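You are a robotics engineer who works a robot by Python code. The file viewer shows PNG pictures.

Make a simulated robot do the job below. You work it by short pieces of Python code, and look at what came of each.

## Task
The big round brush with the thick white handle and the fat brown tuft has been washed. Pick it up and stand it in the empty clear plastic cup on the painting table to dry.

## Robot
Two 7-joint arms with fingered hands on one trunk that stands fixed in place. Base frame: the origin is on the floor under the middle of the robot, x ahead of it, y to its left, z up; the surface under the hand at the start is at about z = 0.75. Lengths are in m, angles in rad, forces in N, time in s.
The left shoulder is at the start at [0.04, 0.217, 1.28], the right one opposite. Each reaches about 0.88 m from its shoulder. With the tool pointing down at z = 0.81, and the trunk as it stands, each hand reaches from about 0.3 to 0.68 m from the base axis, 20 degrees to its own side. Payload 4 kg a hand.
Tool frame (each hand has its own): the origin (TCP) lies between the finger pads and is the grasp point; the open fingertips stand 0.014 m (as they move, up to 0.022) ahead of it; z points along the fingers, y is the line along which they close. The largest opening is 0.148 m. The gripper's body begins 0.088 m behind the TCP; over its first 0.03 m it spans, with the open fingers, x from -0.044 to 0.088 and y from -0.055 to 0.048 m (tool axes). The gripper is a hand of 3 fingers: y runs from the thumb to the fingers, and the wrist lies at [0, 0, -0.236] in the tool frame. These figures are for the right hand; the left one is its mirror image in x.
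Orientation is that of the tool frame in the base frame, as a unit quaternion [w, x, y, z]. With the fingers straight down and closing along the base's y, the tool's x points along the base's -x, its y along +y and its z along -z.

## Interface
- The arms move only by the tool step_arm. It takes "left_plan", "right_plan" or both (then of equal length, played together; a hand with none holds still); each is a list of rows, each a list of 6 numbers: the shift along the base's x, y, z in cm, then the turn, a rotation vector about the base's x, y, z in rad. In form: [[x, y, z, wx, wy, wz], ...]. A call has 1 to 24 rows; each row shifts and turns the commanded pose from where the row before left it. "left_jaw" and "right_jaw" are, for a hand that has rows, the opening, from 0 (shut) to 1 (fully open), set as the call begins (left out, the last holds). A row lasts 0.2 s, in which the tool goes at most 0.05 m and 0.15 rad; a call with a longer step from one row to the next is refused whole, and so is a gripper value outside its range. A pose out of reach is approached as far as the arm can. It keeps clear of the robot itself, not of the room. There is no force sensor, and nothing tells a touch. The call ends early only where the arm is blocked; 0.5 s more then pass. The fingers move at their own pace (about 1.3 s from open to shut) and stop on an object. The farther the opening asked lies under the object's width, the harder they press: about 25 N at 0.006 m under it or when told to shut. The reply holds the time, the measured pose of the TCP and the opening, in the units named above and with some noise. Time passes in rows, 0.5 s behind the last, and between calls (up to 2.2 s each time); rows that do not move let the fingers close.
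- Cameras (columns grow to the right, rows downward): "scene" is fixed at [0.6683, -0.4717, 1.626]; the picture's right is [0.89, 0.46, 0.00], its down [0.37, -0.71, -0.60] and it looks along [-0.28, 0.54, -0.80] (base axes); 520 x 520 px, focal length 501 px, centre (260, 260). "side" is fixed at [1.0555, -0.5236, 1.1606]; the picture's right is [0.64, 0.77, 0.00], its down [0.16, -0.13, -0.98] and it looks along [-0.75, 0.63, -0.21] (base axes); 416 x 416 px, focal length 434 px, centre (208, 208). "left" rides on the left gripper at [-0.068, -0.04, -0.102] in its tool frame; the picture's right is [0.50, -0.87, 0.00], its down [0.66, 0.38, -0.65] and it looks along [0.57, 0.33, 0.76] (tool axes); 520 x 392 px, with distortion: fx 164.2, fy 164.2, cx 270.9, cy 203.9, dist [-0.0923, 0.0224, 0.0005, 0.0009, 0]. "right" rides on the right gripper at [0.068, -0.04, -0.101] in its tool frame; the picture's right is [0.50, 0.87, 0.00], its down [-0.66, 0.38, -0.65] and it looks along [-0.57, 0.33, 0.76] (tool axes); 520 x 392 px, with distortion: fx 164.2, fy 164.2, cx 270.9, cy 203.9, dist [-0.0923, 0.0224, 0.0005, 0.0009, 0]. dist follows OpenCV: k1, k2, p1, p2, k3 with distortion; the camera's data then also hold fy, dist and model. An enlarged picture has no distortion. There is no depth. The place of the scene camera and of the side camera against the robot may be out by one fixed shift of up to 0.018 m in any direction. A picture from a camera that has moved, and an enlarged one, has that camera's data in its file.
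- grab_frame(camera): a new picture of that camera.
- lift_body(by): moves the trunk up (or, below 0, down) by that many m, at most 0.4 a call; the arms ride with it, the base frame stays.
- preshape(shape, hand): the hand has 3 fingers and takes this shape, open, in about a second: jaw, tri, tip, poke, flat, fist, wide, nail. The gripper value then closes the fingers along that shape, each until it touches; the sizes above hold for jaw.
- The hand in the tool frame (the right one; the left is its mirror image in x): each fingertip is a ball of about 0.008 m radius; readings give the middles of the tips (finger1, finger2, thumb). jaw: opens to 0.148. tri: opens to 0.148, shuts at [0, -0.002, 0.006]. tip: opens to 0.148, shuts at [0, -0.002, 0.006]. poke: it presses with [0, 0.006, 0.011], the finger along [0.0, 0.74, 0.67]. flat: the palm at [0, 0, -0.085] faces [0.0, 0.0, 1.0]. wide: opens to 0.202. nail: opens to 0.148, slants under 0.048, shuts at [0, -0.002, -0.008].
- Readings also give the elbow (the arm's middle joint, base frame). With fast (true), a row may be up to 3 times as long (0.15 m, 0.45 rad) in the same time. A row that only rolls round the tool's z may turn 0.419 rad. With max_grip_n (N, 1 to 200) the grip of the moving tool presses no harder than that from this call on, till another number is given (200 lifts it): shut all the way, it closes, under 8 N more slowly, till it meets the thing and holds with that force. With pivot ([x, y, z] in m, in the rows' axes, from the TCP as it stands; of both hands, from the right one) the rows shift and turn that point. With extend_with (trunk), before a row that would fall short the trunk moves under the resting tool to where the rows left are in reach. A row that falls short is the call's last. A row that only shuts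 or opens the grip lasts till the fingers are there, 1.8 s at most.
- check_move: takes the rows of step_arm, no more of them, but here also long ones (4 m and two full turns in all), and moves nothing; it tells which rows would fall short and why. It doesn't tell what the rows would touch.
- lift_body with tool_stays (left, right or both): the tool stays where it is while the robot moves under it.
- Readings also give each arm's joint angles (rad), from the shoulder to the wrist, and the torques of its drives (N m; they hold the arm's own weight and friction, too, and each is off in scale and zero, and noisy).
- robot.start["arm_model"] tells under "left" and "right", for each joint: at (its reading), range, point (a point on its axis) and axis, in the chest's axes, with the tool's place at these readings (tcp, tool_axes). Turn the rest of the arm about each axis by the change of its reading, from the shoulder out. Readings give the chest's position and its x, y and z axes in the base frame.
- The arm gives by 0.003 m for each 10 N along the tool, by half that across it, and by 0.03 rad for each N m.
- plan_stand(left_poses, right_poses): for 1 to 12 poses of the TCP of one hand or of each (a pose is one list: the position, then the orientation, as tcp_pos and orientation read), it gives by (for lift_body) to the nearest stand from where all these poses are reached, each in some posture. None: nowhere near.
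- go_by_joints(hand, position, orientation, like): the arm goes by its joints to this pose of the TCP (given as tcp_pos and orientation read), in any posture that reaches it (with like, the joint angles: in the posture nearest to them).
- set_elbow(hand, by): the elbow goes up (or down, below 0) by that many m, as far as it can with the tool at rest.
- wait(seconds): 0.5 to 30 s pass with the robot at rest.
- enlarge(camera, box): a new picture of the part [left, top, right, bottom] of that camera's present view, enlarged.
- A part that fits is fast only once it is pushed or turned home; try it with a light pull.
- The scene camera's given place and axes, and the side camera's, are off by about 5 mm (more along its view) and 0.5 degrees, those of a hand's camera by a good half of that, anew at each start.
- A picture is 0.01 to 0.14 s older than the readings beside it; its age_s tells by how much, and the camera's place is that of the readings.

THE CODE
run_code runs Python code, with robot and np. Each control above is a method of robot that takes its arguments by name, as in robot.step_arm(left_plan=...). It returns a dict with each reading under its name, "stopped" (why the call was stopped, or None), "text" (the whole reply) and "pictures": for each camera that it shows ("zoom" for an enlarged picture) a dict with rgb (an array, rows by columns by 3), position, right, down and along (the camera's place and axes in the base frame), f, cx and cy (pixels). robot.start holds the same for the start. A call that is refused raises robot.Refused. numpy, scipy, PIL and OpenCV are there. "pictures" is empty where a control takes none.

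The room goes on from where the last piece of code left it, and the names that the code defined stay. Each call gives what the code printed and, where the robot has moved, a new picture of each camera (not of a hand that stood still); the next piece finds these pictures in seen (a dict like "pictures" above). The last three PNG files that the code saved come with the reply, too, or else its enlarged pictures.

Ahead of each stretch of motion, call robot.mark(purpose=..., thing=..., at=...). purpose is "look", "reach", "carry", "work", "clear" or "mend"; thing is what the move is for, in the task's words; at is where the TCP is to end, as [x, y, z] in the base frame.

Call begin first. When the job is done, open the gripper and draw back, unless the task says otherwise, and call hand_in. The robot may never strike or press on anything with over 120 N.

Request:
begin()

```text
The code runs in /workdir/runs/start0.
time: 0.0
left_tcp_pos: [0.526, 0.1587, 1.1218]
left_orientation: [-0.001, -0.001, 1.0, 0.0]
left_finger_gap: 0.148
left_shape: jaw
left_fingertips: [[-0.0709, 0.0408, 0.0061], [0.0713, 0.0408, 0.0059], [0.0007, -0.0818, 0.0056]]
left_joint angles: [1.726, 0.564, -1.552, 1.621, -2.124, 2.046, -1.19]
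left_joint torques: [19.63, -1.36, 6.3, 0.14, -0.08, -0.03, 0.0]
left_elbow: [0.3626, 0.3873, 1.3324]
right_tcp_pos: [0.4069, -0.1997, 1.1972]
right_orientation: [-0.001, 0.0, 1.0, 0.001]
right_finger_gap: 0.1477
right_shape: jaw
right_fingertips: [[0.0706, 0.041, 0.0052], [-0.0711, 0.0413, 0.0061], [-0.0001, -0.0817, 0.0058]]
right_joint angles: [1.758, 0.766, -1.272, 2.051, -2.154, 2.398, 2.018]
right_joint torques: [14.93, -0.14, 4.76, -2.27, -0.1, 0.04, 0.1]
right_elbow: [0.3177, -0.4465, 1.3425]
trunk travel left (down, up): [-0.45, 0.056]
chest position: [0.0054, -0.0005, 1.279]
chest axes: [[1.0, 0.0002, -0.0047], [-0.0002, 1.0, 0.0003], [0.0047, -0.0003, 1.0]]
at 0 s; pictures: scene, right, left, side
```

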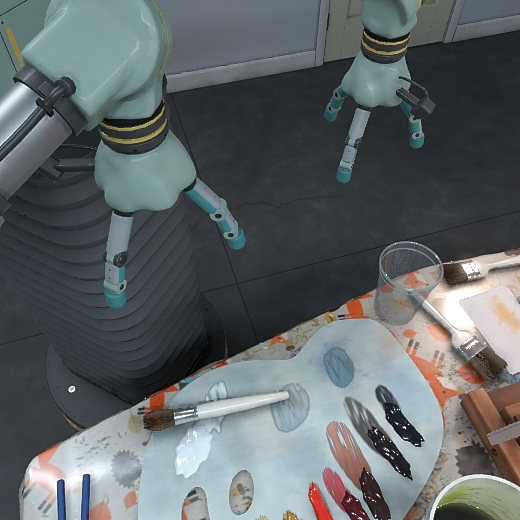

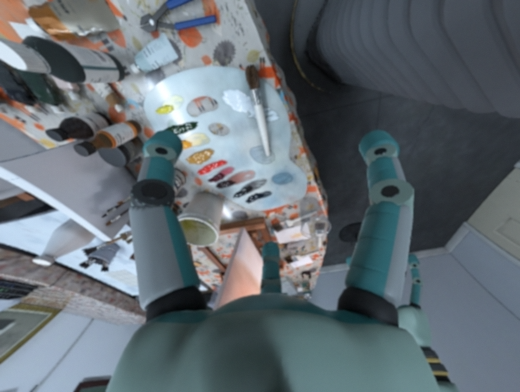

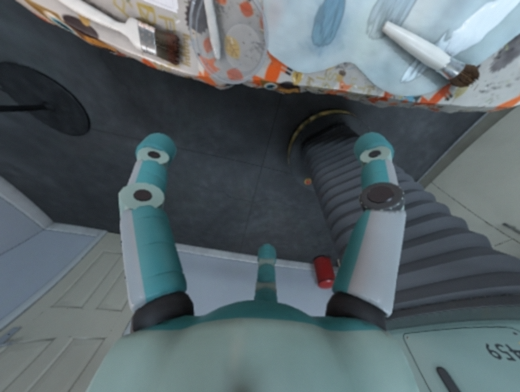

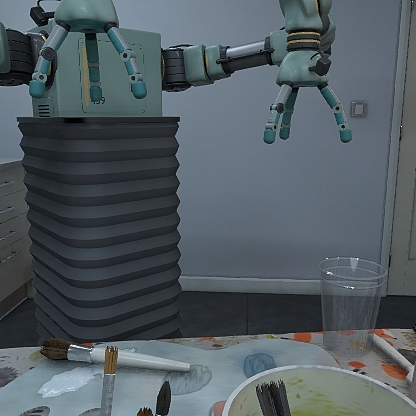

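```python
from PIL import Image
import json
print(robot.start.keys())
for k,v in robot.start['pictures'].items():
    print(k,{a:(b if a!='rgb' else b.shape) for a,b in v.items()})
print(robot.start['arm_model'])
Z={}
def zoom(cam,box,name):
    r=robot.enlarge(camera=cam,box=box)
    p=r['pictures']['zoom']
    Z[name]=p
    Image.fromarray(p['rgb']).save(name+'.png')
    print(name,{a:(b if a!='rgb' else b.shape) for a,b in p.items()})
    return p
zoom('scene',[130,330,310,510],'s_brush')
zoom('scene',[350,220,480,350],'s_cup')
zoom('side',[25,270,205,416],'d_brush')
```

```text
dict_keys(['stopped', 'text', 'time', 'left_tcp_pos', 'left_orientation', 'left_finger_gap', 'left_shape', 'left_fingertips', 'left_joint angles', 'left_joint torques', 'left_elbow', 'right_tcp_pos', 'right_orientation', 'right_finger_gap', 'right_shape', 'right_fingertips', 'right_joint angles', 'right_joint torques', 'right_elbow', 'trunk travel left (down, up)', 'chest position', 'chest axes', 'pictures', 'arm_model'])
scene {'position': array([ 0.6683, -0.4717,  1.626 ]), 'right': array([0.8885, 0.4588, 0.    ]), 'down': array([ 0.3655, -0.7079, -0.6044]), 'along': array([-0.2773,  0.5371, -0.7967]), 'f': 501.1, 'cx': 260.0, 'cy': 260.0, 'age_s': 0.023, 'rgb': (520, 520, 3)}
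right {'position': array([ 0.3378, -0.2396,  1.2959]), 'right': array([-0.5004,  0.8658,  0.0017]), 'down': array([0.6555, 0.3776, 0.6541]), 'along': array([ 0.5656,  0.3284, -0.7564]), 'f': 164.2, 'cx': 270.9, 'cy': 203.9, 'fy': 164.2, 'dist': array([-0.0923,  0.0224,  0.0005,  0.0009,  0.    ]), 'model': 'radial', 'age_s': 0.024, 'rgb': (392, 520, 3)}
left {'position': array([0.5947, 0.1188, 1.2245]), 'right': array([-0.4992, -0.8665,  0.0014]), 'down': array([-0.6549,  0.3784,  0.6542]), 'along': array([-0.5673,  0.3256, -0.7564]), 'f': 164.2, 'cx': 270.9, 'cy': 203.9, 'fy': 164.2, 'dist': array([-0.0923,  0.0224,  0.0005,  0.0009,  0.    ]), 'model': 'radial', 'age_s': 0.019, 'rgb': (392, 520, 3)}
side {'position': array([ 1.0555, -0.5236,  1.1606]), 'right': array([0.6412, 0.7674, 0.    ]), 'down': array([ 0.1606, -0.1342, -0.9779]), 'along': array([-0.7504,  0.627 , -0.2093]), 'f': 434.4, 'cx': 208.0, 'cy': 208.0, 'age_s': 0.033, 'rgb': (416, 416, 3)}
{'left': {'at': [1.72596, 0.56392, -1.55212, 1.62193, -2.12319, 2.04483, -1.19014], 'range': [[-1.15192, 2.96706], [-0.40143, 2.56563], [-2.56563, 2.56563], [0.03491, 2.51327], [-2.86234, 2.86234], [-2.86234, 2.86234], [-3.00197, 3.00197]], 'point': [[0.034, 0.1468, 0.0009], [0.034, 0.2169, 0.0009], [0.1254, 0.2755, 0.0156], [0.3545, 0.3868, 0.0531], [0.4231, 0.3241, 0.0659], [0.514, 0.1595, 0.0842], [0.5145, 0.1595, 0.0292]], 'axis': [[0.0, -1.0, 0.0003], [-0.1592, 0.0003, 0.9872], [-0.8344, -0.5345, -0.1344], [0.169, -0.0161, -0.9855], [-0.4812, 0.8712, -0.0967], [0.3165, 0.8047, 0.5023], [-0.0083, 0.0007, 1.0]], 'slides': [False, False, False, False, False, False, False], 'tcp': [0.516, 0.1593, -0.1515], 'tool_axes': [[-1.0, -0.0013, -0.0083], [-0.0013, 1.0, -0.0007], [0.0083, -0.0007, -1.0]]}, 'right': {'at': [1.75737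, 0.7662, -1.27217, 2.05111, -2.15286, 2.39896, 2.01847], 'range': [[-1.15192, 2.96706], [-0.40143, 2.56563], [-2.56563, 2.56563], [0.03491, 2.51327], [-2.86234, 2.86234], [-2.86234, 2.86234], [-3.00197, 3.00197]], 'point': [[0.034, -0.146, 0.001], [0.034, -0.2162, 0.0011], [0.1115, -0.2921, 0.0161], [0.3102, -0.4487, 0.0636], [0.3552, -0.3748, 0.1001], [0.393, -0.1989, 0.1576], [0.3935, -0.1989, 0.1026]], 'axis': [[0.0, -1.0, 0.0003], [0.19, -0.0003, -0.9818], [0.7074, -0.6933, 0.1371], [-0.3819, -0.2118, 0.8996], [0.2005, 0.9312, 0.3043], [-0.3704, 0.7811, -0.5026], [0.0079, 0.0006, -1.0]], 'slides': [False, False, False, False, False, False, False], 'tcp': [0.3949, -0.1988, -0.0781], 'tool_axes': [[-1.0, 0.0005, -0.0079], [0.0005, 1.0, 0.0006], [0.0079, 0.0006, -1.0]]}}
s_brush {'position': array([ 0.6683, -0.4717,  1.626 ]), 'right': array([0.8885, 0.4588, 0.    ]), 'down': array([ 0.3655, -0.7079, -0.6044]), 'along': array([-0.2773,  0.5371, -0.7967]), 'f': 1447.6, 'cx': 375.6, 'cy': -202.2, 'age_s': 0.023, 'rgb': (520, 520, 3)}
s_cup {'position': array([ 0.6683, -0.4717,  1.626 ]), 'right': array([0.8885, 0.4588, 0.    ]), 'down': array([ 0.3655, -0.7079, -0.6044]), 'along': array([-0.2773,  0.5371, -0.7967]), 'f': 2004.4, 'cx': -360.0, 'cy': 160.0, 'age_s': 0.023, 'rgb': (520, 520, 3)}
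d_brush {'position': array([ 1.0555, -0.5236,  1.1606]), 'right': array([0.6412, 0.7674, 0.    ]), 'down': array([ 0.1606, -0.1342, -0.9779]), 'along': array([-0.7504,  0.627 , -0.2093]), 'f': 1003.9, 'cx': 422.9, 'cy': -64.7, 'age_s': 0.033, 'rgb': (416, 416, 3)}
at 0 s; pictures: s_brush.png, s_cup.png, d_brush.png
```

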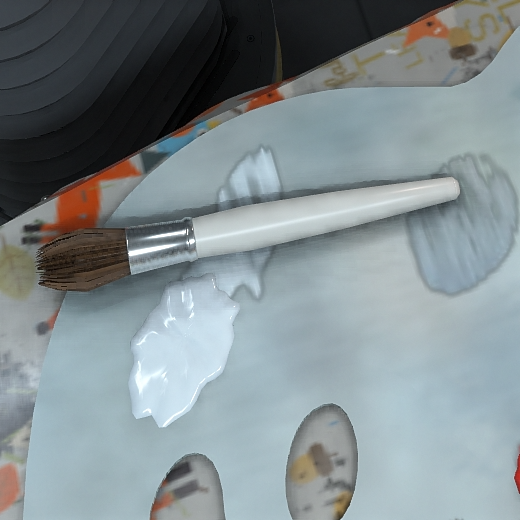

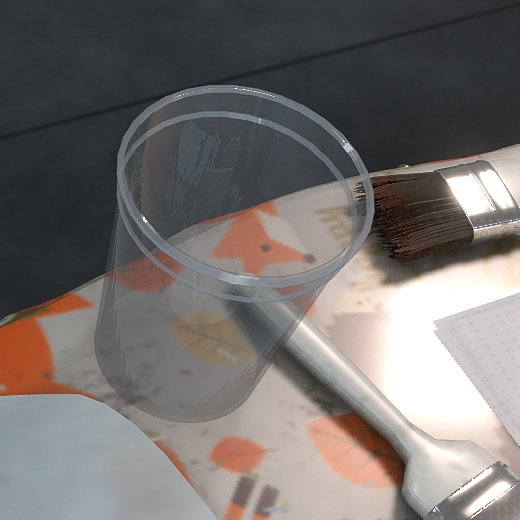

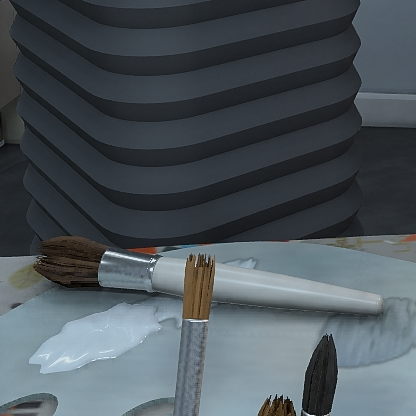

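```python
zoom('side',[295,240,415,360],'d_cup')
zoom('left',[160,0,300,110],'l_cup')
zoom('left',[360,0,500,110],'l_brush')
```

```text
d_cup {'position': array([ 1.0555, -0.5236,  1.1606]), 'right': array([0.6412, 0.7674, 0.    ]), 'down': array([ 0.1606, -0.1342, -0.9779]), 'along': array([-0.7504,  0.627 , -0.2093]), 'f': 1505.8, 'cx': -301.6, 'cy': -110.9, 'age_s': 0.033, 'rgb': (416, 416, 3)}
l_cup {'position': array([0.5947, 0.1188, 1.2245]), 'right': array([-0.4992, -0.8665,  0.0014]), 'down': array([-0.6549,  0.3784,  0.6542]), 'along': array([-0.5673,  0.3256, -0.7564]), 'f': 499.2, 'cx': 398.3, 'cy': 686.8, 'age_s': 0.019, 'rgb': (392, 520, 3)}
l_brush {'position': array([0.5947, 0.1188, 1.2245]), 'right': array([-0.4992, -0.8665,  0.0014]), 'down': array([-0.6549,  0.3784,  0.6542]), 'along': array([-0.5673,  0.3256, -0.7564]), 'f': 509.3, 'cx': -273.0, 'cy': 699.1, 'age_s': 0.019, 'rgb': (392, 520, 3)}
at 0 s; pictures: d_cup.png, l_cup.png, l_brush.png
```

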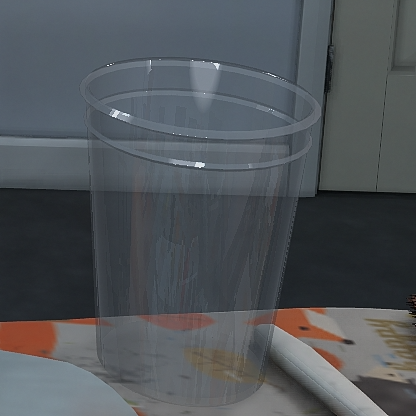

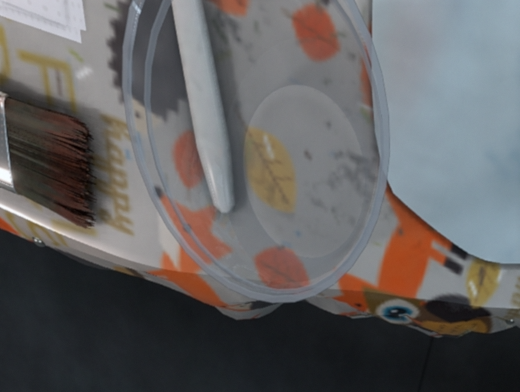

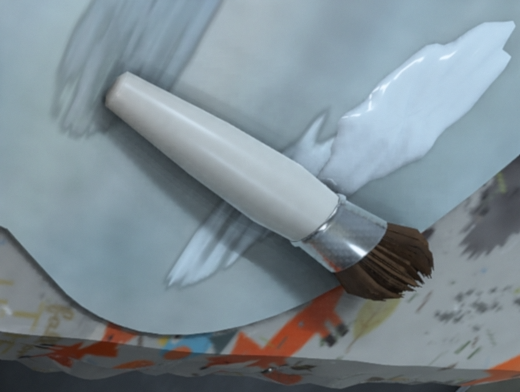

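```python
zoom('right',[200,50,330,180],'r_brush')
zoom('right',[230,170,350,290],'r_cup')
zoom('right',[0,0,340,300],'r_all')
```

```text
r_brush {'position': array([ 0.3378, -0.2396,  1.2959]), 'right': array([-0.5004,  0.8658,  0.0017]), 'down': array([0.6555, 0.3776, 0.6541]), 'along': array([ 0.5656,  0.3284, -0.7564]), 'f': 446.5, 'cx': 278.3, 'cy': 456.6, 'age_s': 0.024, 'rgb': (392, 520, 3)}
r_cup {'position': array([ 0.3378, -0.2396,  1.2959]), 'right': array([-0.5004,  0.8658,  0.0017]), 'down': array([0.6555, 0.3776, 0.6541]), 'along': array([ 0.5656,  0.3284, -0.7564]), 'f': 516.1, 'cx': 196.3, 'cy': 109.0, 'age_s': 0.024, 'rgb': (392, 520, 3)}
r_all {'position': array([ 0.3378, -0.2396,  1.2959]), 'right': array([-0.5004,  0.8658,  0.0017]), 'down': array([0.6555, 0.3776, 0.6541]), 'along': array([ 0.5656,  0.3284, -0.7564]), 'f': 196.0, 'cx': 379.3, 'cy': 269.4, 'age_s': 0.024, 'rgb': (392, 520, 3)}
at 0 s; pictures: r_brush.png, r_cup.png, r_all.png
```

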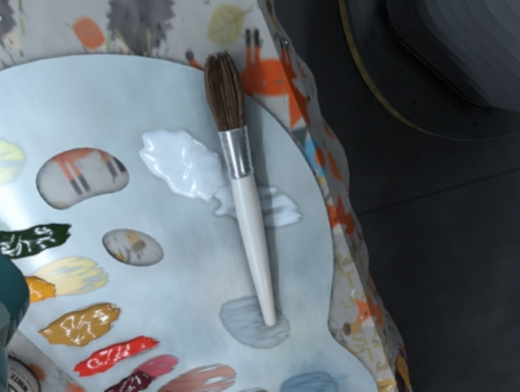

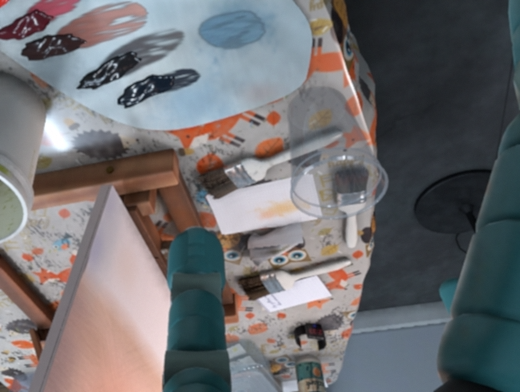

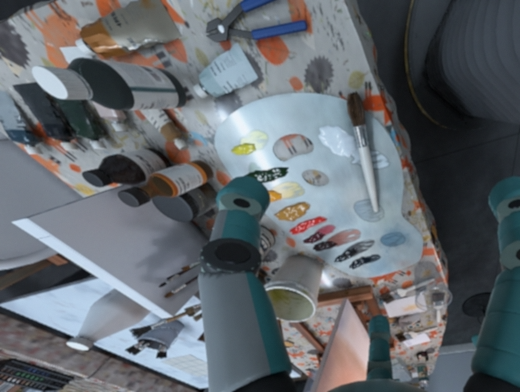

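```python
def ray(p,u,v):
    d=p['along']+p['right']*(u-p['cx'])/p['f']+p['down']*(v-p['cy'])/p['f']
    return np.array(p['position']),d/np.linalg.norm(d)
def tri(obs):
    A=np.zeros((3,3));b=np.zeros(3);R=[]
    for n,u,v in obs:
        o,d=ray(Z[n],u,v);M=np.eye(3)-np.outer(d,d);A+=M;b+=M@o;R.append((o,d,M))
    x=np.linalg.solve(A,b)
    return x.round(4),[round(float(np.linalg.norm(M@(x-o))),4) for o,d,M in R]
def proj(p,X):
    X=np.atleast_2d(X)-p['position']
    z=X@p['along']
    return np.c_[p['cx']+p['f']*(X@p['right'])/z,p['cy']+p['f']*(X@p['down'])/z]
def onz(n,u,v,z):
    o,d=ray(Z[n],u,v);return (o+d*(z-o[2])/d[2]).round(4)
for nm,ob in dict(butt=[('s_brush',459,187),('d_brush',382,304),('l_brush',116,88),('r_brush',271,324)],
  ferrule_h=[('s_brush',195,238),('d_brush',156,273),('l_brush',318,219),('r_brush',241,177)],
  ferrule_t=[('s_brush',128,251),('d_brush',103,268),('l_brush',360,247),('r_brush',232,130)],
  tip=[('s_brush',38,267),('d_brush',35,260),('l_brush',410,277),('r_brush',219,55)],
  rim=[('s_cup',246,186),('d_cup',201,99),('r_cup',339,183)],
  base=[('s_cup',179,355),('d_cup',182,373),('l_cup',304,172),('r_cup',316,112)]).items():
    print(nm,tri(ob),tri(ob[:2]),tri(ob[2:]) if len(ob)>3 else '')
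```

```text
butt (array([ 0.5482, -0.1285,  0.7538]), [0.0051, 0.0071, 0.0062, 0.0065]) (array([ 0.5522, -0.1376,  0.7617]), [0.0023, 0.0023]) (array([ 0.5486, -0.1232,  0.7582]), [0.0041, 0.0041])
ferrule_h (array([ 0.4209, -0.2364,  0.7621]), [0.0037, 0.0099, 0.0071, 0.009]) (array([ 0.4252, -0.2445,  0.7691]), [0.0041, 0.0041]) (array([ 0.4228, -0.2281,  0.7698]), [0.0047, 0.0047])
ferrule_t (array([ 0.3898, -0.2626,  0.7625]), [0.0029, 0.0109, 0.007, 0.0101]) (array([ 0.3935, -0.2704,  0.7688]), [0.0048, 0.0048]) (array([ 0.3926, -0.2529,  0.7718]), [0.0046, 0.0046])
tip (array([ 0.3485, -0.2969,  0.7622]), [0.0012, 0.0122, 0.0049, 0.0094]) (array([ 0.3513, -0.3041,  0.7693]), [0.0056, 0.0056]) (array([ 0.3524, -0.2876,  0.7681]), [0.0025, 0.0025])
rim (array([0.6607, 0.1405, 0.8914]), [0.0048, 0.0035, 0.0038]) (array([0.6651, 0.132 , 0.8981]), [0.0006, 0.0006]) 
base (array([0.6643, 0.1464, 0.7419]), [0.0056, 0.0058, 0.006, 0.0069]) (array([0.6648, 0.1363, 0.7453]), [0.001, 0.001]) (array([0.6651, 0.1497, 0.7476]), [0.0037, 0.0037])
at 0 s; pictures: none, as the robot has not moved
```

```python
from scipy.spatial.transform import Rotation as Rot
def Rq(q): return Rot.from_quat([q[1],q[2],q[3],q[0]]).as_matrix()
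def qR(R):
    q=Rot.from_matrix(R).as_quat(); return [float(q[3]),float(q[0]),float(q[1]),float(q[2])]
def tips(s,h): return np.array(s[h+'_tcp_pos'])+np.array(s[h+'_fingertips'])@Rq(s[h+'_orientation']).T
from PIL import ImageDraw
TL=tips(robot.start,'left');TR=tips(robot.start,'right')
print(TL,TR)
ims=[]
for nm,cam,box in [('s_R','scene',[90,170,260,340]),('s_L','scene',[310,70,440,200]),('d_R','side',[20,10,160,150]),('d_L','side',[250,60,370,180])]:
    r=robot.enlarge(camera=cam,box=box);p=r['pictures']['zoom'];Z[nm]=p
    im=Image.fromarray(p['rgb']).copy();d=ImageDraw.Draw(im)
    uv=proj(p,TR if nm[-1]=='R' else TL);print(nm,uv.round(1))
    for u,v in uv: d.ellipse([u-2,v-2,u+2,v+2],fill='red')
    ims.append(im)
a=Image.new('RGB',(1040,520));a.paste(ims[0],(0,0));a.paste(ims[1],(520,0));a.save('a.png')
a=Image.new('RGB',(832,416));a.paste(ims[2],(0,0));a.paste(ims[3],(416,0));a.save('b.png')
```

```text
[[0.59680592 0.19964171 1.11555829]
 [0.45460689 0.19935731 1.11604269]
 [0.5254524  0.07689875 1.11620125]] [[ 0.33628982 -0.15868982  1.19222322]
 [ 0.47798774 -0.15838774  1.19104042]
 [ 0.40698824 -0.28138824  1.19123642]]
s_R [[137.   71. ]
 [451.6 198.4]
 [ 93.9 371. ]]
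s_L [[422.6 268.8]
 [ 86.4 165.6]
 [137.8 401.5]]
d_R [[251.8 257.3]
 [381.4 250.8]
 [ 89.1 248.1]]
d_L [[341.2 276.8]
 [133.8 265.9]
 [ 86.8 278.1]]
at 0 s; pictures: a.png, b.png
```

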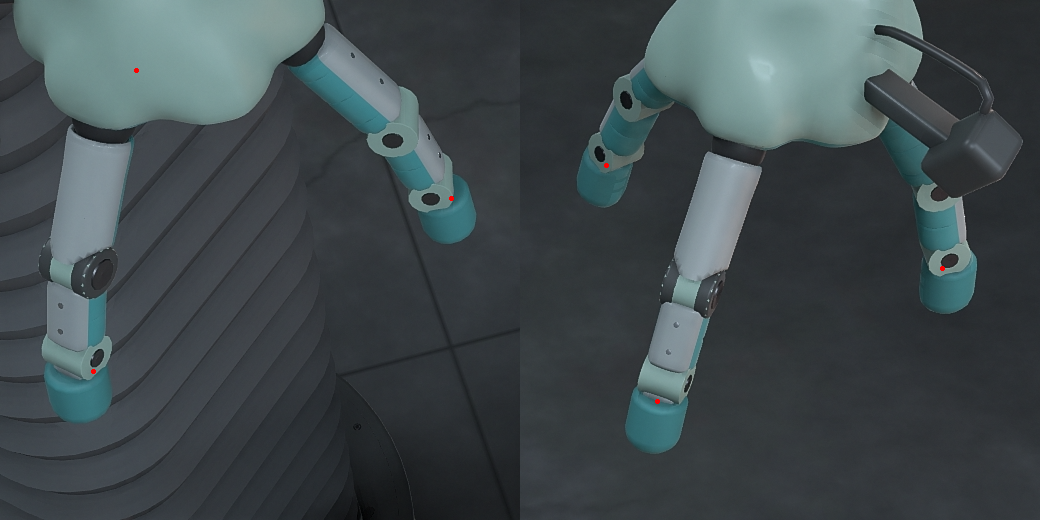

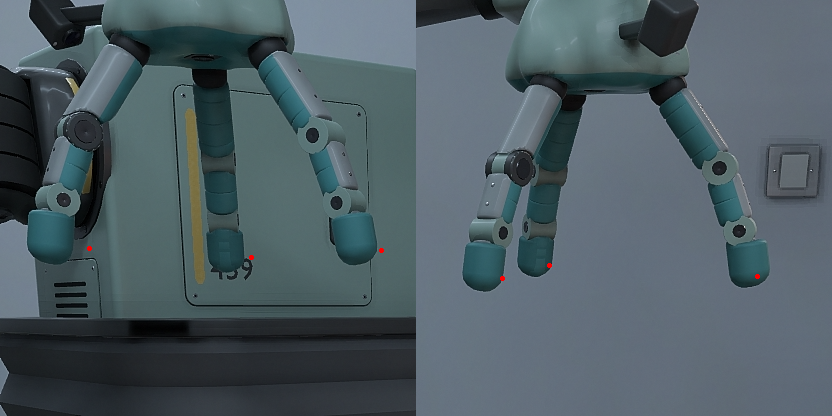

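```python
from scipy.optimize import least_squares
known=[('s_R',TR[1],448,219),('s_R',TR[2],79,396),('s_L',TL[0],426,291),('s_L',TL[1],81,187),('s_L',TL[2],134,429),
('d_R',TR[0],226,256),('d_R',TR[1],357,248),('d_R',TR[2],49,248),('d_L',TL[0],332,272),('d_L',TL[1],119,262),('d_L',TL[2],68,275)]
pts=dict(butt=[('s_brush',459,187),('d_brush',382,304),('l_brush',116,88),('r_brush',271,324)],
  ferrule_h=[('s_brush',195,238),('d_brush',156,273),('l_brush',318,219),('r_brush',241,177)],
  ferrule_t=[('s_brush',128,251),('d_brush',103,268),('l_brush',360,247),('r_brush',232,130)],
  tip=[('s_brush',38,267),('d_brush',35,260),('l_brush',410,277),('r_brush',219,55)],
  rim=[('s_cup',246,186),('d_cup',201,99),('r_cup',339,183)],
  base=[('s_cup',179,355),('d_cup',182,373),('l_cup',304,172),('r_cup',316,112)],
  flatbutt=[('s_cup',232,277),('d_cup',250,333),('l_cup',226,211),('r_cup',341,131)],
  leaf=[('s_cup',215,338),('d_cup',222,364),('l_cup',272,170)])
del pts['flatbutt']
ci={'s':0,'d':1,'l':2,'r':3}
def corr(p,c,x):
    i=ci[c];t=x[3+6*i:6+6*i]+(x[:3] if i<2 else 0);R=Rot.from_rotvec(x[6+6*i:9+6*i]).as_matrix()
    q=dict(p);q['position']=p['position']+t
    for k in('right','down','along'):q[k]=R@p[k]
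    return q
names=list(pts)
def res(x):
    r=list(x[:3]/0.01)
    for i in range(4):
        s=1 if i<2 else .55
        r+=list(x[3+6*i:6+6*i]/(0.004*s))+list(x[6+6*i:9+6*i]/(0.007*s))
    for n,X,u,v in known:
        r+=list((proj(corr(Z[n],n[0],x),X)[0]-[u,v])/3)
    for j,k in enumerate(names):
        for n,u,v in pts[k]:
            r+=list((proj(corr(Z[n],n[0],x),x[27+3*j:30+3*j])[0]-[u,v])/(6 if k=='tip' else 2.5))
    return np.array(r)
x0=np.r_[np.zeros(27),np.concatenate([tri(pts[k])[0] for k in names])]
sol=least_squares(res,x0);XC=sol.x
print(XC[:3].round(4));print(XC[3:27].reshape(4,6).round(4));print(sol.fun[27:].round(1))
cov=np.linalg.inv(sol.jac.T@sol.jac);sd=np.sqrt(np.diag(cov))
P={k:XC[27+3*j:30+3*j] for j,k in enumerate(names)}
for j,k in enumerate(names):print(k,P[k].round(4),sd[27+3*j:30+3*j].round(4))
print(np.linalg.norm(P['butt']-P['tip']),np.linalg.norm(P['butt']-P['ferrule_h']),np.linalg.norm(P['butt']-P['ferrule_t']))
d=P['butt']-P['ferrule_t'];print(d/np.linalg.norm(d),np.degrees(np.arctan2(d[1],d[0])))
for nm,X,w in [('s_brush',P['ferrule_h'],42),('s_brush',P['ferrule_h']*.75+.25*P['butt'],46),('s_brush',P['butt'],23),('s_brush',P['tip'],63),('s_cup',P['rim'],256),('d_cup',P['rim'],241),('d_cup',P['base'],166)]:
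    q=corr(Z[nm],nm[0],XC);print(nm,w*((X-q['position'])@q['along'])/q['f'])
```

```text
[-0.0043  0.0131 -0.0003]
[[ 0.0024 -0.0034  0.0006  0.0023  0.0002  0.0026]
 [-0.0031  0.0055 -0.0007 -0.0029  0.0013 -0.0029]
 [ 0.0012 -0.0026  0.0001 -0.0042 -0.0013  0.0042]
 [-0.0018 -0.0003  0.0022  0.0019  0.0015 -0.0002]]
[-1.   1.   1.1  0.4 -1.1  0.1  1.2 -0.4  0.4 -1.3 -0.7 -0.6 -1.3 -0.5
  0.7 -1.1 -0.9  0.7  0.   0.5  0.4  0.4 -0.6 -0.5  0.2  0.4  0.1 -0.4
  0.4  0.2 -0.5  0.   0.8 -0.  -0.  -0.5  0.2 -0.5 -0.3  0.4  1.3 -0.4
 -0.1 -0.4 -0.1 -1.   0.1  0.6  0.7 -0.1  0.2  0.7 -0.4 -0.1  0.2 -0.5
 -1.   1.2  0.1  2.6  0.6  0.8  0.5 -0.7  0.4  0.6  0.2 -1.  -0.2 -0.2
  0.2  0.1  0.1 -0.2]
butt [ 0.5489 -0.1237  0.7624] [0.0016 0.0014 0.0022]
ferrule_h [ 0.4231 -0.2302  0.771 ] [0.0018 0.0014 0.0024]
ferrule_t [ 0.3926 -0.256   0.7718] [0.0018 0.0015 0.0024]
tip [ 0.3525 -0.2899  0.7728] [0.0028 0.0023 0.0038]
rim [0.6611 0.1467 0.896 ] [0.0013 0.0022 0.002 ]
base [0.6628 0.1472 0.7483] [0.0015 0.002  0.0024]
leaf [0.6746 0.1648 0.751 ] [0.0015 0.0021 0.0025]
0.2575603163032774 0.16505877123224422 0.20505641265428443
[ 0.76246017  0.64539468 -0.04604565] 40.24669492774956
s_brush 0.02532981687028444
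s_brush 0.027972913076637154
s_brush 0.014332555580664163
s_brush 0.037387343423767476
s_cup 0.11622925756399505
d_cup 0.1208035174115482
d_cup 0.08652495513508615
at 0 s; pictures: none, as the robot has not moved
```

```python
def C(n): return corr(Z[n],n[0],XC)
# cup rim / base circle fits
def fitcircle(obs,x0):
    def f(x):
        r=[]
        for n,L in obs.items():
            q=C(n)
            for u,v in L:
                o,d=ray(q,u,v);X=o+d*(x[2]-o[2])/d[2]
                t=np.linspace(0,2*np.pi,2000);uv=proj(q,np.c_[x[0]+x[3]*np.cos(t),x[1]+x[3]*np.sin(t),x[2]+0*t])
                r.append(np.min(np.hypot(uv[:,0]-u,uv[:,1]-v)))
        return np.array(r)
    s=least_squares(f,x0,diff_step=1e-3,x_scale=.01);return s.x.round(4),s.fun.round(1)
rimfit=fitcircle({'s_cup':[(118,170),(374,205),(228,86),(265,287),(145,228),(345,135),(150,107),(340,268)],'d_cup':[(80,88),(321,110),(185,59),(225,139),(120,120),(285,80)],'l_cup':[(123,70),(390,150),(290,302),(170,240)]},[.661,.147,.896,.056])
print(rimfit)
basefit=fitcircle({'s_cup':[(95,345),(185,423),(125,403),(245,400)],'d_cup':[(98,362),(263,385),(200,406),(135,397)],'l_cup':[(295,85),(245,160),(360,165),(315,260)]},[.662,.147,.75,.038])
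print(basefit)
b=P['butt']-P['ferrule_t'];b/=np.linalg.norm(b)
bh=np.array([b[0],b[1],0]);bh/=np.linalg.norm(bh);nh=np.array([-bh[1],bh[0],0])
for u,v in [(168,283),(212,274),(238,305),(130,375),(165,427),(230,350)]:
    o,d=ray(C('s_brush'),u,v);X=o+d*(0.757-o[2])/d[2];print('blob s,lat',((P['butt']-X)@bh).round(3),((X-P['butt'])@nh).round(3))
def fk(h,q,chest=None):
    m=robot.start['arm_model'][h];R=np.eye(3);t=np.zeros(3);J=[]
    for a,p,q0,qq in zip(m['axis'],m['point'],m['at'],q):
        a=np.array(a)/np.linalg.norm(a);p=np.array(p);J.append(R@p+t)
        Ri=Rot.from_rotvec(a*(qq-q0)).as_matrix();t=R@(p-Ri@p)+t;R=R@Ri
    return R@np.array(m['tcp'])+t,R@np.array(m['tool_axes']).T,J
def rows_from(poses,p0,R0):
    rows=[]
    for p,R in poses:
        rows.append([*((p-p0)*100).tolist(),*Rot.from_matrix(R@R0.T).as_rotvec().tolist()]);p0,R0=p,R
    return rows
def frame(x,z):
    x=np.array(x,float);x/=np.linalg.norm(x);z=np.array(z,float);z=z-x*(z@x);z/=np.linalg.norm(z);return np.c_[x,np.cross(z,x),z]
Rg=frame(-b,[0,0,-1]);pg=P['butt']-b*0.174+0.007*Rg[:,1]+[0,0,0.004]
print(pg,Rg.round(3))
def az(a):a=np.radians(a);return np.array([np.cos(a),np.sin(a),0])
cup=np.array([0.662,0.147,0.75])
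p0=np.array(robot.start['right_tcp_pos']);R0=Rq(robot.start['right_orientation'])
for phi in (25,45,60):
  for sgn in (1,-1):
    u=az(phi+45)*np.sin(np.radians(25))+[0,0,np.cos(np.radians(25))]
    Rf=frame(u,az(phi));pf=cup-0.025*az(phi+45)+u*0.185
    rv=Rot.from_matrix(Rf@Rg.T).as_rotvec();ang=np.linalg.norm(rv)
    if sgn<0: rv=rv/ang*(ang-2*np.pi)
    pa=pg+[0,0,.12];pb=pf+[-.01,-.02,.17]
    poses=[(pg,Rg),(pa,Rg)]+[(pa+(pb-pa)*t,Rot.from_rotvec(rv*t).as_matrix()@Rg) for t in np.linspace(0,1,9)[1:]]+[(pf,Rf)]
    r=robot.check_move(right_plan=rows_from(poses,p0,R0),left_plan=[[-10,26,0,0,0,0]]+[[0]*6]*(len(poses)-1))
    print(phi,sgn,rv.round(2),np.linalg.norm(rv).round(2),r['text'])
```

```text
(array([0.6602, 0.1482, 0.8974, 0.0575]), array([0.4, 1.9, 4. , 1.9, 1.3, 1.7, 2.4, 1.6, 0.9, 1. , 2.8, 1.6, 0.8,
       1.7, 0.3, 0.2, 0.2, 5.6]))
(array([0.6599, 0.1483, 0.749 , 0.0409]), array([0.4, 0.8, 2.9, 0.8, 1.2, 0.6, 4. , 1.9, 0.9, 1. , 5.9, 0.1]))
blob s,lat 0.184 -0.018
blob s,lat 0.158 -0.019
blob s,lat 0.146 -0.041
blob s,lat 0.213 -0.067
blob s,lat 0.197 -0.099
blob s,lat 0.154 -0.065
[ 0.4117117  -0.23063878  0.77438949] [[-0.762 -0.646 -0.035]
 [-0.645  0.763 -0.03 ]
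 [ 0.046  0.    -0.999]]
25 1 [-1.7  -0.61  2.53] 3.11 right hand would fall short: row 9, 10, 11 (row 9: joint 2, 3, 5 at its end (1 is at the shoulder); short by 0.01 m and 0.07 rad; another posture of the arm reaches the last pose; with extend_with the robot looks for a place from which the rows are in reach)
left fingertips at the last pose, as now bent (base frame): [[0.496, 0.46, 1.118], [0.354, 0.46, 1.118], [0.425, 0.337, 1.118]]
right fingertips at the last pose, as now bent (base frame): [[0.71, 0.193, 0.994], [0.689, 0.136, 0.866], [0.65, 0.27, 0.892]]
25 -1 [ 1.74  0.62 -2.59] 3.18 every row is in reach
left fingertips at the last pose, as now bent (base frame): [[0.496, 0.46, 1.118], [0.354, 0.46, 1.118], [0.425, 0.337, 1.118]]
right fingertips at the last pose, as now bent (base frame): [[0.71, 0.193, 0.994], [0.69, 0.136, 0.866], [0.65, 0.27, 0.891]]
45 1 [ 1.47  0.84 -2.34] 2.89 every row is in reach
left fingertips at the last pose, as now bent (base frame): [[0.496, 0.46, 1.118], [0.354, 0.46, 1.118], [0.425, 0.337, 1.118]]
right fingertips at the last pose, as now bent (base frame): [[0.692, 0.207, 0.994], [0.691, 0.147, 0.866], [0.609, 0.26, 0.892]]
45 -1 [-1.72 -0.98  2.75] 3.39 right hand would fall short: row 8, 9, 10, 11 (row 8: joint 3, 5 at its end (1 is at the shoulder); short by 0.055 m and 0.384 rad; another posture of the arm reaches the last pose; with extend_with the robot looks for a place from which the rows are in reach)
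left fingertips at the last pose, as now bent (base frame): [[0.496, 0.46, 1.118], [0.354, 0.46, 1.118], [0.425, 0.337, 1.118]]
right fingertips at the last pose, as now bent (base frame): [[0.692, 0.207, 0.994], [0.691, 0.147, 0.866], [0.609, 0.26, 0.892]]
60 1 [ 1.27  0.97 -2.15] 2.68 every row is in reach
left fingertips at the last pose, as now bent (base frame): [[0.496, 0.46, 1.118], [0.354, 0.46, 1.118], [0.425, 0.337, 1.118]]
right fingertips at the last pose, as now bent (base frame): [[0.675, 0.213, 0.994], [0.691, 0.155, 0.866], [0.582, 0.242, 0.892]]
60 -1 [-1.71 -1.3   2.89] 3.6 right hand would fall short: row 7, 8, 9, 10, 11 (row 7: joint 3, 5 at its end (1 is at the shoulder); short by 0.062 m and 0.454 rad; another posture of the arm reaches the last pose; with extend_with the robot looks for a place from which the rows are in reach)
left fingertips at the last pose, as now bent (base frame): [[0.496, 0.46, 1.118], [0.354, 0.46, 1.118], [0.425, 0.337, 1.118]]
right fingertips at the last pose, as now bent (base frame): [[0.675, 0.213, 0.994], [0.691, 0.155, 0.866], [0.582, 0.242, 0.892]]
at 0 s; pictures: scene, side
```

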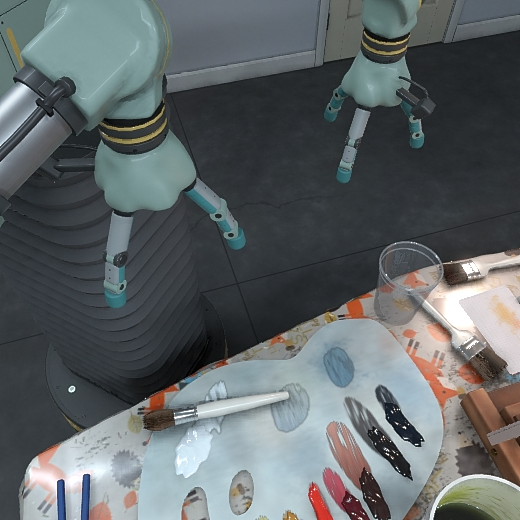

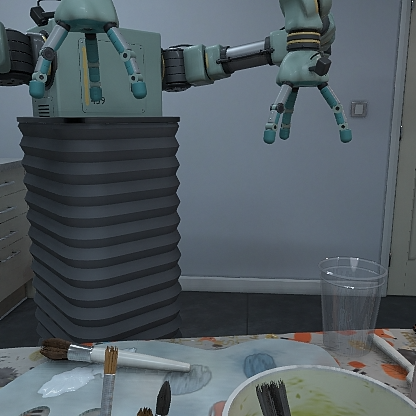

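```python
def sm(t): return t*t*(3-2*t)
def slerp(Ra,Rb,t): return Rot.from_rotvec(Rot.from_matrix(Rb@Ra.T).as_rotvec()*t).as_matrix()@Ra
def show(r):
    for k in ('stopped','time','right_tcp_pos','right_orientation','right_finger_gap','right_fingertips','right_joint angles','right_joint torques','right_elbow','left_tcp_pos','chest position'): print(k,r.get(k))
ph=pg+[0,0,0.06]
n=14
T=[sm((i+1)/n) for i in range(n)]
Txy=[sm(min(1,(i+1)/(n-3))) for i in range(n)]
poses=[(np.r_[p0[:2]+(ph-p0)[:2]*a,p0[2]+(ph-p0)[2]*t],slerp(R0,Rg,a)) for t,a in zip(T,Txy)]
rows=rows_from(poses,p0,R0)
dT=np.diff([0]+T)
lrows=[[-8*d,22*d,0,0,0,0] for d in dT.tolist()]
print(np.abs(np.array(rows)).max(0))
robot.mark(purpose='reach',thing='big round brush with the thick white handle',at=pg.round(3).tolist())
r=robot.step_arm(right_plan=rows,left_plan=lrows,right_jaw=0.6)
cp,cR=ph.copy(),Rg.copy()
show(r)
```

```text
[6.54333116e-02 4.20730274e-01 3.86081156e+00 2.36511595e-03
 5.64796110e-03 9.55135519e-02]
stopped None
time 4.1
right_tcp_pos [0.409, -0.2302, 0.8341]
right_orientation [-0.02, -0.344, 0.939, -0.009]
right_finger_gap 0.0879
right_fingertips [[0.0446, 0.0264, 0.0055], [-0.0451, 0.0258, 0.006], [-0.0001, -0.0521, 0.0055]]
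right_joint angles [1.068, 0.803, -1.578, 1.908, -2.515, 1.656, 1.524]
right_joint torques [14.62, 5.03, 4.75, 1.25, -0.14, 0.15, 0.14]
right_elbow [0.28, -0.4589, 1.1459]
left_tcp_pos [0.4438, 0.3781, 1.1242]
chest position [0.0054, 0.0005, 1.2799]
at 4 s; pictures: scene, right, left, side
```

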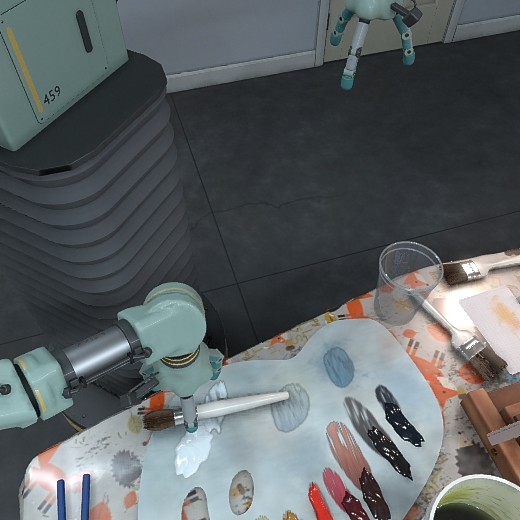

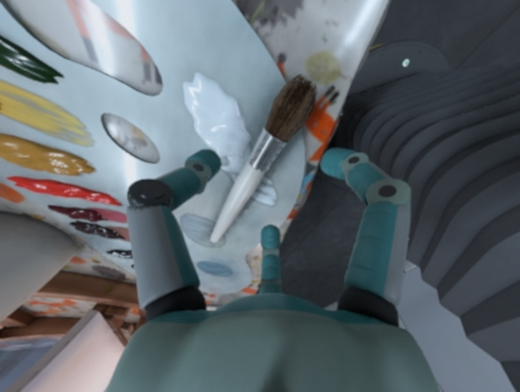

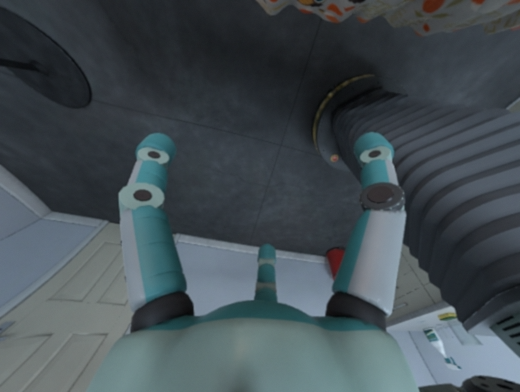

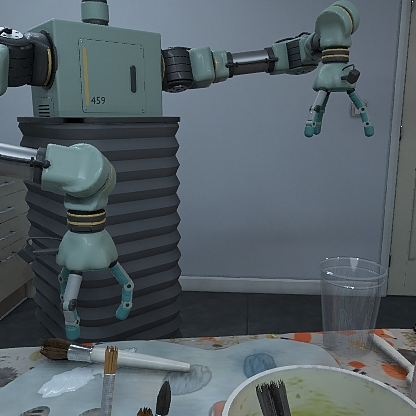

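```python
S1=r
zoom('right',[170,60,370,260],'r_b2')
zoom('side',[25,255,155,385],'d_b2')
zoom('scene',[130,340,250,460],'s_b2')
T1=tips(S1,'right');print(T1)
for n_ in ('r_b2','d_b2','s_b2'):
    print(n_,proj(C(n_),np.array([P[k] for k in ('butt','ferrule_h','ferrule_t','tip')])).round(1),proj(C(n_),T1).round(1))
```

```text
r_b2 {'position': array([ 0.3852, -0.3025,  0.9383]), 'right': array([-0.9409,  0.3381,  0.0201]), 'down': array([0.2758, 0.7306, 0.6246]), 'along': array([ 0.1964,  0.5932, -0.7807]), 'f': 297.2, 'cx': 262.5, 'cy': 285.3, 'age_s': 0.025, 'rgb': (392, 520, 3)}
d_b2 {'position': array([ 1.0555, -0.5236,  1.1606]), 'right': array([0.6412, 0.7674, 0.    ]), 'down': array([ 0.1606, -0.1342, -0.9779]), 'along': array([-0.7504,  0.627 , -0.2093]), 'f': 1390.0, 'cx': 585.6, 'cy': -150.4, 'age_s': 0.034, 'rgb': (416, 416, 3)}
s_b2 {'position': array([ 0.6683, -0.4717,  1.626 ]), 'right': array([0.8885, 0.4588, 0.    ]), 'down': array([ 0.3655, -0.7079, -0.6044]), 'along': array([-0.2773,  0.5371, -0.7967]), 'f': 2171.4, 'cx': 563.3, 'cy': -346.7, 'age_s': 0.023, 'rgb': (520, 520, 3)}
[[ 0.35775755 -0.23899909  0.83047267]
 [ 0.42653972 -0.18158676  0.82605259]
 [ 0.44256275 -0.2700716   0.82876453]]
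r_b2 [[156.5 354.9]
 [235.7 217. ]
 [268.9 158.3]
 [329.2  51.6]] [[370.7 211.7]
 [258.7 335.6]
 [144.1 210.7]]
d_b2 [[529.7 361.5]
 [219.  317. ]
 [147.  308.8]
 [ 54.5 298.5]] [[143.6 173.6]
 [301.  193.8]
 [153.  253.8]]
s_b2 [[686.  235.3]
 [290.3 313.7]
 [190.7 334.7]
 [ 57.9 362.7]] [[118.9 201.1]
 [349.2 159.4]
 [262.6 374.6]]
at 4 s; pictures: r_b2.png, d_b2.png, s_b2.png
```

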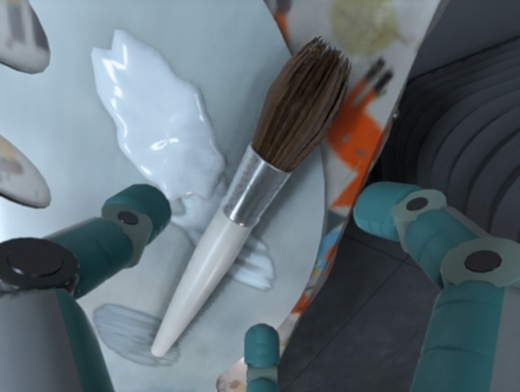

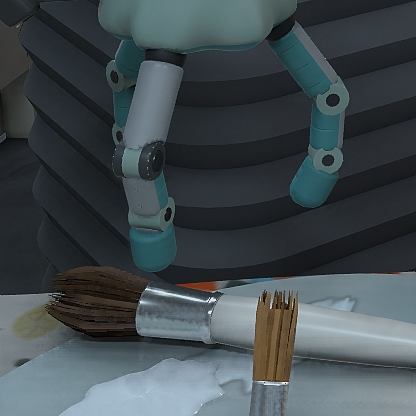

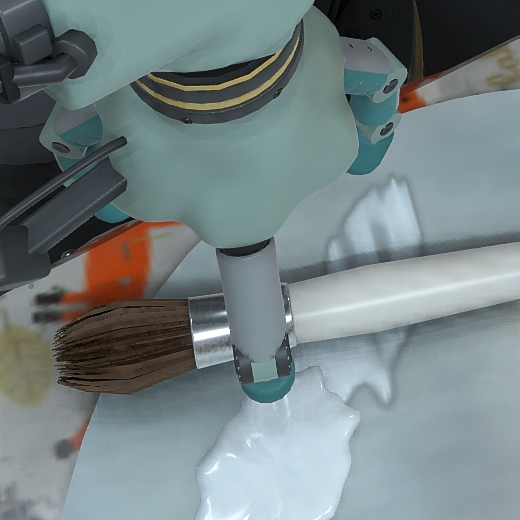

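```python
def camR(p): return np.c_[p['right'],p['down'],p['along']]
def corr(p,c,x):
    i=ci[c];t=x[3+6*i:6+6*i].copy();w=x[6+6*i:9+6*i].copy()
    if i<2: t=t+x[:3]
    else:
        M=camR(p)@camR(robot.start['pictures']['left' if i==2 else 'right']).T;t=M@t;w=M@w
    R=Rot.from_rotvec(w).as_matrix();q=dict(p);q['position']=p['position']+t
    for k in('right','down','along'):q[k]=R@p[k]
    return q
pts['butt']+=[('r_b2',157,355)];pts['ferrule_h']+=[('r_b2',237,220),('d_b2',215,317),('s_b2',291,313)]
pts['ferrule_t']+=[('r_b2',270,160),('d_b2',143,308),('s_b2',192,333)];pts['tip']+=[('r_b2',331,48)]
known+=[('r_b2',T1[0],373,211),('r_b2',T1[1],261,338),('r_b2',T1[2],146,208),('d_b2',T1[1],305,191),('d_b2',T1[2],152,254)]
sol=least_squares(res,XC);XC=sol.x;print(np.abs(sol.fun).max(),np.sqrt((sol.fun**2).mean()))
P={k:XC[27+3*j:30+3*j] for j,k in enumerate(names)}
for k in names:print(k,P[k].round(4),np.linalg.norm(P[k]-P['butt']).round(4))
pt=np.array(S1['right_tcp_pos']);Rt=Rq(S1['right_orientation'])
rad=np.array([-.866,.5,0]);nrm=Rt@np.cross(rad,[0,0,1])
J=[]
for u,v in [(278,25),(333,100),(328,160),(305,191)]:
    o,d=ray(C('d_b2'),u,v);X=o+d*((pt-o)@nrm)/(d@nrm);X=Rt.T@(X-pt);J.append([X@rad,X[2]])
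J=np.array(J);print(J.round(4),np.linalg.norm(np.diff(J,axis=0),axis=1).round(4))
# brush diameters from the scene view
q=C('s_b2')
for nm,w in (('ferrule_t',71),('ferrule_h',62),('handle max',70)):print(nm,w*((P['ferrule_h']-q['position'])@q['along'])/q['f'])
# palette top: thumb-hole / blot features
print(tri([('s_brush',462,223),('r_brush',256,322)]))
def tri2(obs):
    A=np.zeros((3,3));bb=np.zeros(3)
    for n,u,v in obs:
        o,d=ray(C(n),u,v);M=np.eye(3)-np.outer(d,d);A+=M;bb+=M@o
    return np.linalg.solve(A,bb).round(4)
print('blob tip',tri2([('s_brush',165,427),('r_b2',121,30),('l_brush',513,24)]))
print('smear tip',tri2([('s_brush',265,147),('r_b2',273,285),('l_brush',168,285)]))
```

```text
2.674399580922875 0.6716320550705239
butt [ 0.5492 -0.1242  0.7627] 0.0
ferrule_h [ 0.4234 -0.2307  0.7718] 0.165
ferrule_t [ 0.3929 -0.2565  0.7728] 0.2049
tip [ 0.3526 -0.2909  0.7731] 0.258
rim [0.6612 0.1462 0.8962] 0.3217
base [0.663  0.1466 0.7487] 0.2941
leaf [0.6747 0.1642 0.7514] 0.3148
[[ 0.0408 -0.0894]
 [ 0.0691 -0.0453]
 [ 0.0665 -0.0115]
 [ 0.0543  0.0047]] [0.0524 0.0339 0.0203]
ferrule_t 0.028546118076217774
ferrule_h 0.024927596066556368
handle max 0.028144060075144285
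(array([ 0.5636, -0.1444,  0.7435]), [0.0043, 0.0043])
blob tip [ 0.4547 -0.3313  0.7433]
smear tip [ 0.4254 -0.1555  0.7515]
at 4 s; pictures: none, as the robot has not moved
```

```python
def finger2d(r):
    a3=np.radians(np.interp(r,[.008,.03,.052,.082],[-65,-55,-37,12]))
    tip=np.array([r,.006]);j3=tip-.021*np.array([np.sin(a3),np.cos(a3)]);j1=np.array([.039,-.089])
    d=j3-j1;L=min(np.linalg.norm(d),.0859);a=np.arctan2(d[0],d[1])+np.arccos((.052**2+L*L-.034**2)/(2*.052*L))
    j2=j1+.052*np.array([np.sin(a),np.cos(a)]);return np.array([j1,j2,j3,tip])
print(finger2d(.03).round(3),finger2d(.052).round(3))
RADS=[np.array([.866,.5,0]),np.array([-.866,.5,0]),np.array([0,-1.,0])]
def handpts(rs):
    out=[];rr=[]
    for rd,r_ in zip(RADS,rs):
        F=finger2d(r_)
        for i in range(3):
            for t in np.linspace(0,1,7):
                q=F[i]+(F[i+1]-F[i])*t;out.append(rd*q[0]+[0,0,q[1]]);rr.append([.012,.011,.0105-.002*t][i])
    out.append([0,0,-.11]);rr.append(.05)
    return np.array(out),np.array(rr)
RIMZ=.897;RO=.0575;RI=.053;FLOOR=.752;RB=.039
def cupdist(X,c=(0,0)):
    r_=np.hypot(X[:,0]-c[0],X[:,1]-c[1]);z=X[:,2]
    drim=np.hypot(r_-.0555,z-(RIMZ-.002))-.0022
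    rw=np.interp(z,[FLOOR,RIMZ],[RB+.001,RI+.001]);dw=np.where(z<RIMZ,np.abs(r_-rw)-.001,1)
    return np.minimum(drim,dw)
def brad(s): return np.interp(s,[0,.06,.13,.163,.167,.205,.225,.258],[.007,.0105,.014,.0125,.012,.0135,.0185,.012])
from scipy.optimize import brentq
ss=np.linspace(.1,.2,101)
def config(lam,bx,drop,sg,alpha=0):
    # lean toward +x, butt at (-bx,0,FLOOR+drop); shaft touches rim
    def g(th):
        u=np.array([np.sin(th),0,np.cos(th)]);B=np.array([-bx,0,FLOOR+drop+.007*np.sin(th)]);X=B+ss[:,None]*u
        return np.min(np.hypot(X[:,0]-.0555,X[:,2]-(RIMZ-.002))-.0022-brad(ss))
    th=.05
    while g(th)>0: th+=.002
    u=np.array([np.sin(th),0,np.cos(th)]);B=np.array([-bx,0,FLOOR+drop+.007*np.sin(th)])
    f=np.array([np.cos(th),0,-np.sin(th)]);zt=Rot.from_rotvec(-u*np.radians(lam)).apply(f)
    R=frame(u,zt);R=R@Rot.from_rotvec([0,-np.radians(alpha),0]).as_matrix();p=B+u*sg+R@np.array([0,.0073,-.005])
    return th,p,R
for bx in (.015,.03):
  for drop in (0,.01,.02,.03):
    line=[]
    for lam in (0,20,40,60,75,90,110):
        th,p,R=config(lam,bx,drop,.174);cl=[]
        for r_ in (.03,.04):
            H,rr=handpts([r_]*3);cl.append(np.min(cupdist(p+H@R.T)-rr))
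        line.append('%d:%.0f/%.0f'%(lam,cl[0]*1000,cl[1]*1000))
    print(bx,drop,round(np.degrees(th)),line)
```

```text
[[ 0.039 -0.089]
 [ 0.054 -0.039]
 [ 0.047 -0.006]
 [ 0.03   0.006]] [[ 0.039 -0.089]
 [ 0.066 -0.045]
 [ 0.065 -0.011]
 [ 0.052  0.006]]
0.015 0 21 ['0:-1/-3', '20:6/4', '40:2/0', '60:-6/-9', '75:-11/-13', '90:-13/-11', '110:-10/-11']
0.015 0.01 22 ['0:-1/-4', '20:6/4', '40:13/10', '60:4/1', '75:-4/-7', '90:-12/-12', '110:-10/-12']
0.015 0.02 24 ['0:1/-2', '20:10/6', '40:17/15', '60:14/11', '75:5/2', '90:-3/-6', '110:-11/-12']
0.015 0.03 26 ['0:5/1', '20:15/11', '40:22/19', '60:24/21', '75:15/12', '90:7/4', '110:-2/-5']
0.03 0 26 ['0:1/-4', '20:2/4', '40:1/1', '60:-6/-8', '75:-12/-12', '90:-13/-10', '110:-11/-12']
0.03 0.01 28 ['0:-1/-2', '20:6/6', '40:10/11', '60:4/2', '75:-5/-8', '90:-12/-12', '110:-11/-12']
0.03 0.02 30 ['0:0/-4', '20:7/5', '40:15/14', '60:14/11', '75:4/2', '90:-5/-8', '110:-13/-11']
0.03 0.03 32 ['0:3/-1', '20:11/7', '40:18/16', '60:23/21', '75:13/11', '90:4/1', '110:-6/-9']
at 4 s; pictures: none, as the robot has not moved
```

```python
b=P['butt']-P['ferrule_t'];b/=np.linalg.norm(b)
pg=P['butt']-b*0.175+0.0073*Rg[:,1]+[0,0,0.0035]
print(pg,pg-pt)
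n=5;dT=np.diff([0]+[sm((i+1)/n) for i in range(n)])
rows=[[*((pg-pt)*100*d).tolist(),0,0,0] for d in dT]
robot.mark(purpose='reach',thing='big round brush with the thick white handle',at=pg.round(3).tolist())
r=robot.step_arm(right_plan=rows);show(r)
if r['stopped'] is None and np.linalg.norm(np.array(r['right_tcp_pos'])-pg)<0.004:
    r=robot.step_arm(right_plan=[[0]*6],right_jaw=0.0,max_grip_n=18);show(r)
S2=r
zoom('right',[170,60,370,260],'r_b3')
zoom('side',[25,275,155,405],'d_b3')
```

```text
[ 0.41102089 -0.23158178  0.77480895] [ 0.00202089 -0.00138178 -0.05929105]
stopped None
time 5.7
right_tcp_pos [0.4121, -0.2306, 0.7769]
right_orientation [-0.02, -0.344, 0.939, -0.009]
right_finger_gap 0.0879
right_fingertips [[0.0446, 0.0264, 0.0055], [-0.0451, 0.0258, 0.006], [-0.0001, -0.0521, 0.0055]]
right_joint angles [0.958, 0.752, -1.58, 1.763, -2.548, 1.538, 1.515]
right_joint torques [13.55, 4.8, 4.42, 1.18, -0.16, 0.0, 0.11]
right_elbow [0.2758, -0.4449, 1.1165]
left_tcp_pos [0.4438, 0.3782, 1.1242]
chest position [0.0054, 0.0006, 1.2799]
stopped None
time 8.4
right_tcp_pos [0.412, -0.2307, 0.7769]
right_orientation [-0.02, -0.344, 0.939, -0.009]
right_finger_gap 0.0285
right_fingertips [[0.0188, 0.0114, 0.0071], [-0.0167, 0.0117, 0.0057], [0.0, -0.0285, 0.0063]]
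right_joint angles [0.958, 0.752, -1.578, 1.763, -2.548, 1.538, 1.513]
right_joint torques [14.06, 4.94, 4.45, 1.23, -0.16, 0.1, 0.12]
right_elbow [0.2758, -0.4449, 1.1165]
left_tcp_pos [0.4438, 0.3782, 1.1241]
chest position [0.0054, 0.0006, 1.2799]
r_b3 {'position': array([ 0.3881, -0.3043,  0.8791]), 'right': array([-0.9413,  0.3369,  0.0199]), 'down': array([0.2751, 0.7317, 0.6236]), 'along': array([ 0.1955,  0.5925, -0.7816]), 'f': 297.2, 'cx': 262.5, 'cy': 285.3, 'age_s': 0.032, 'rgb': (392, 520, 3)}
d_b3 {'position': array([ 1.0555, -0.5236,  1.1606]), 'right': array([0.6412, 0.7674, 0.    ]), 'down': array([ 0.1606, -0.1342, -0.9779]), 'along': array([-0.7504,  0.627 , -0.2093]), 'f': 1390.0, 'cx': 585.6, 'cy': -214.4, 'age_s': 0.041, 'rgb': (416, 416, 3)}
at 8 s; pictures: scene, right, side, r_b3.png, d_b3.png
```

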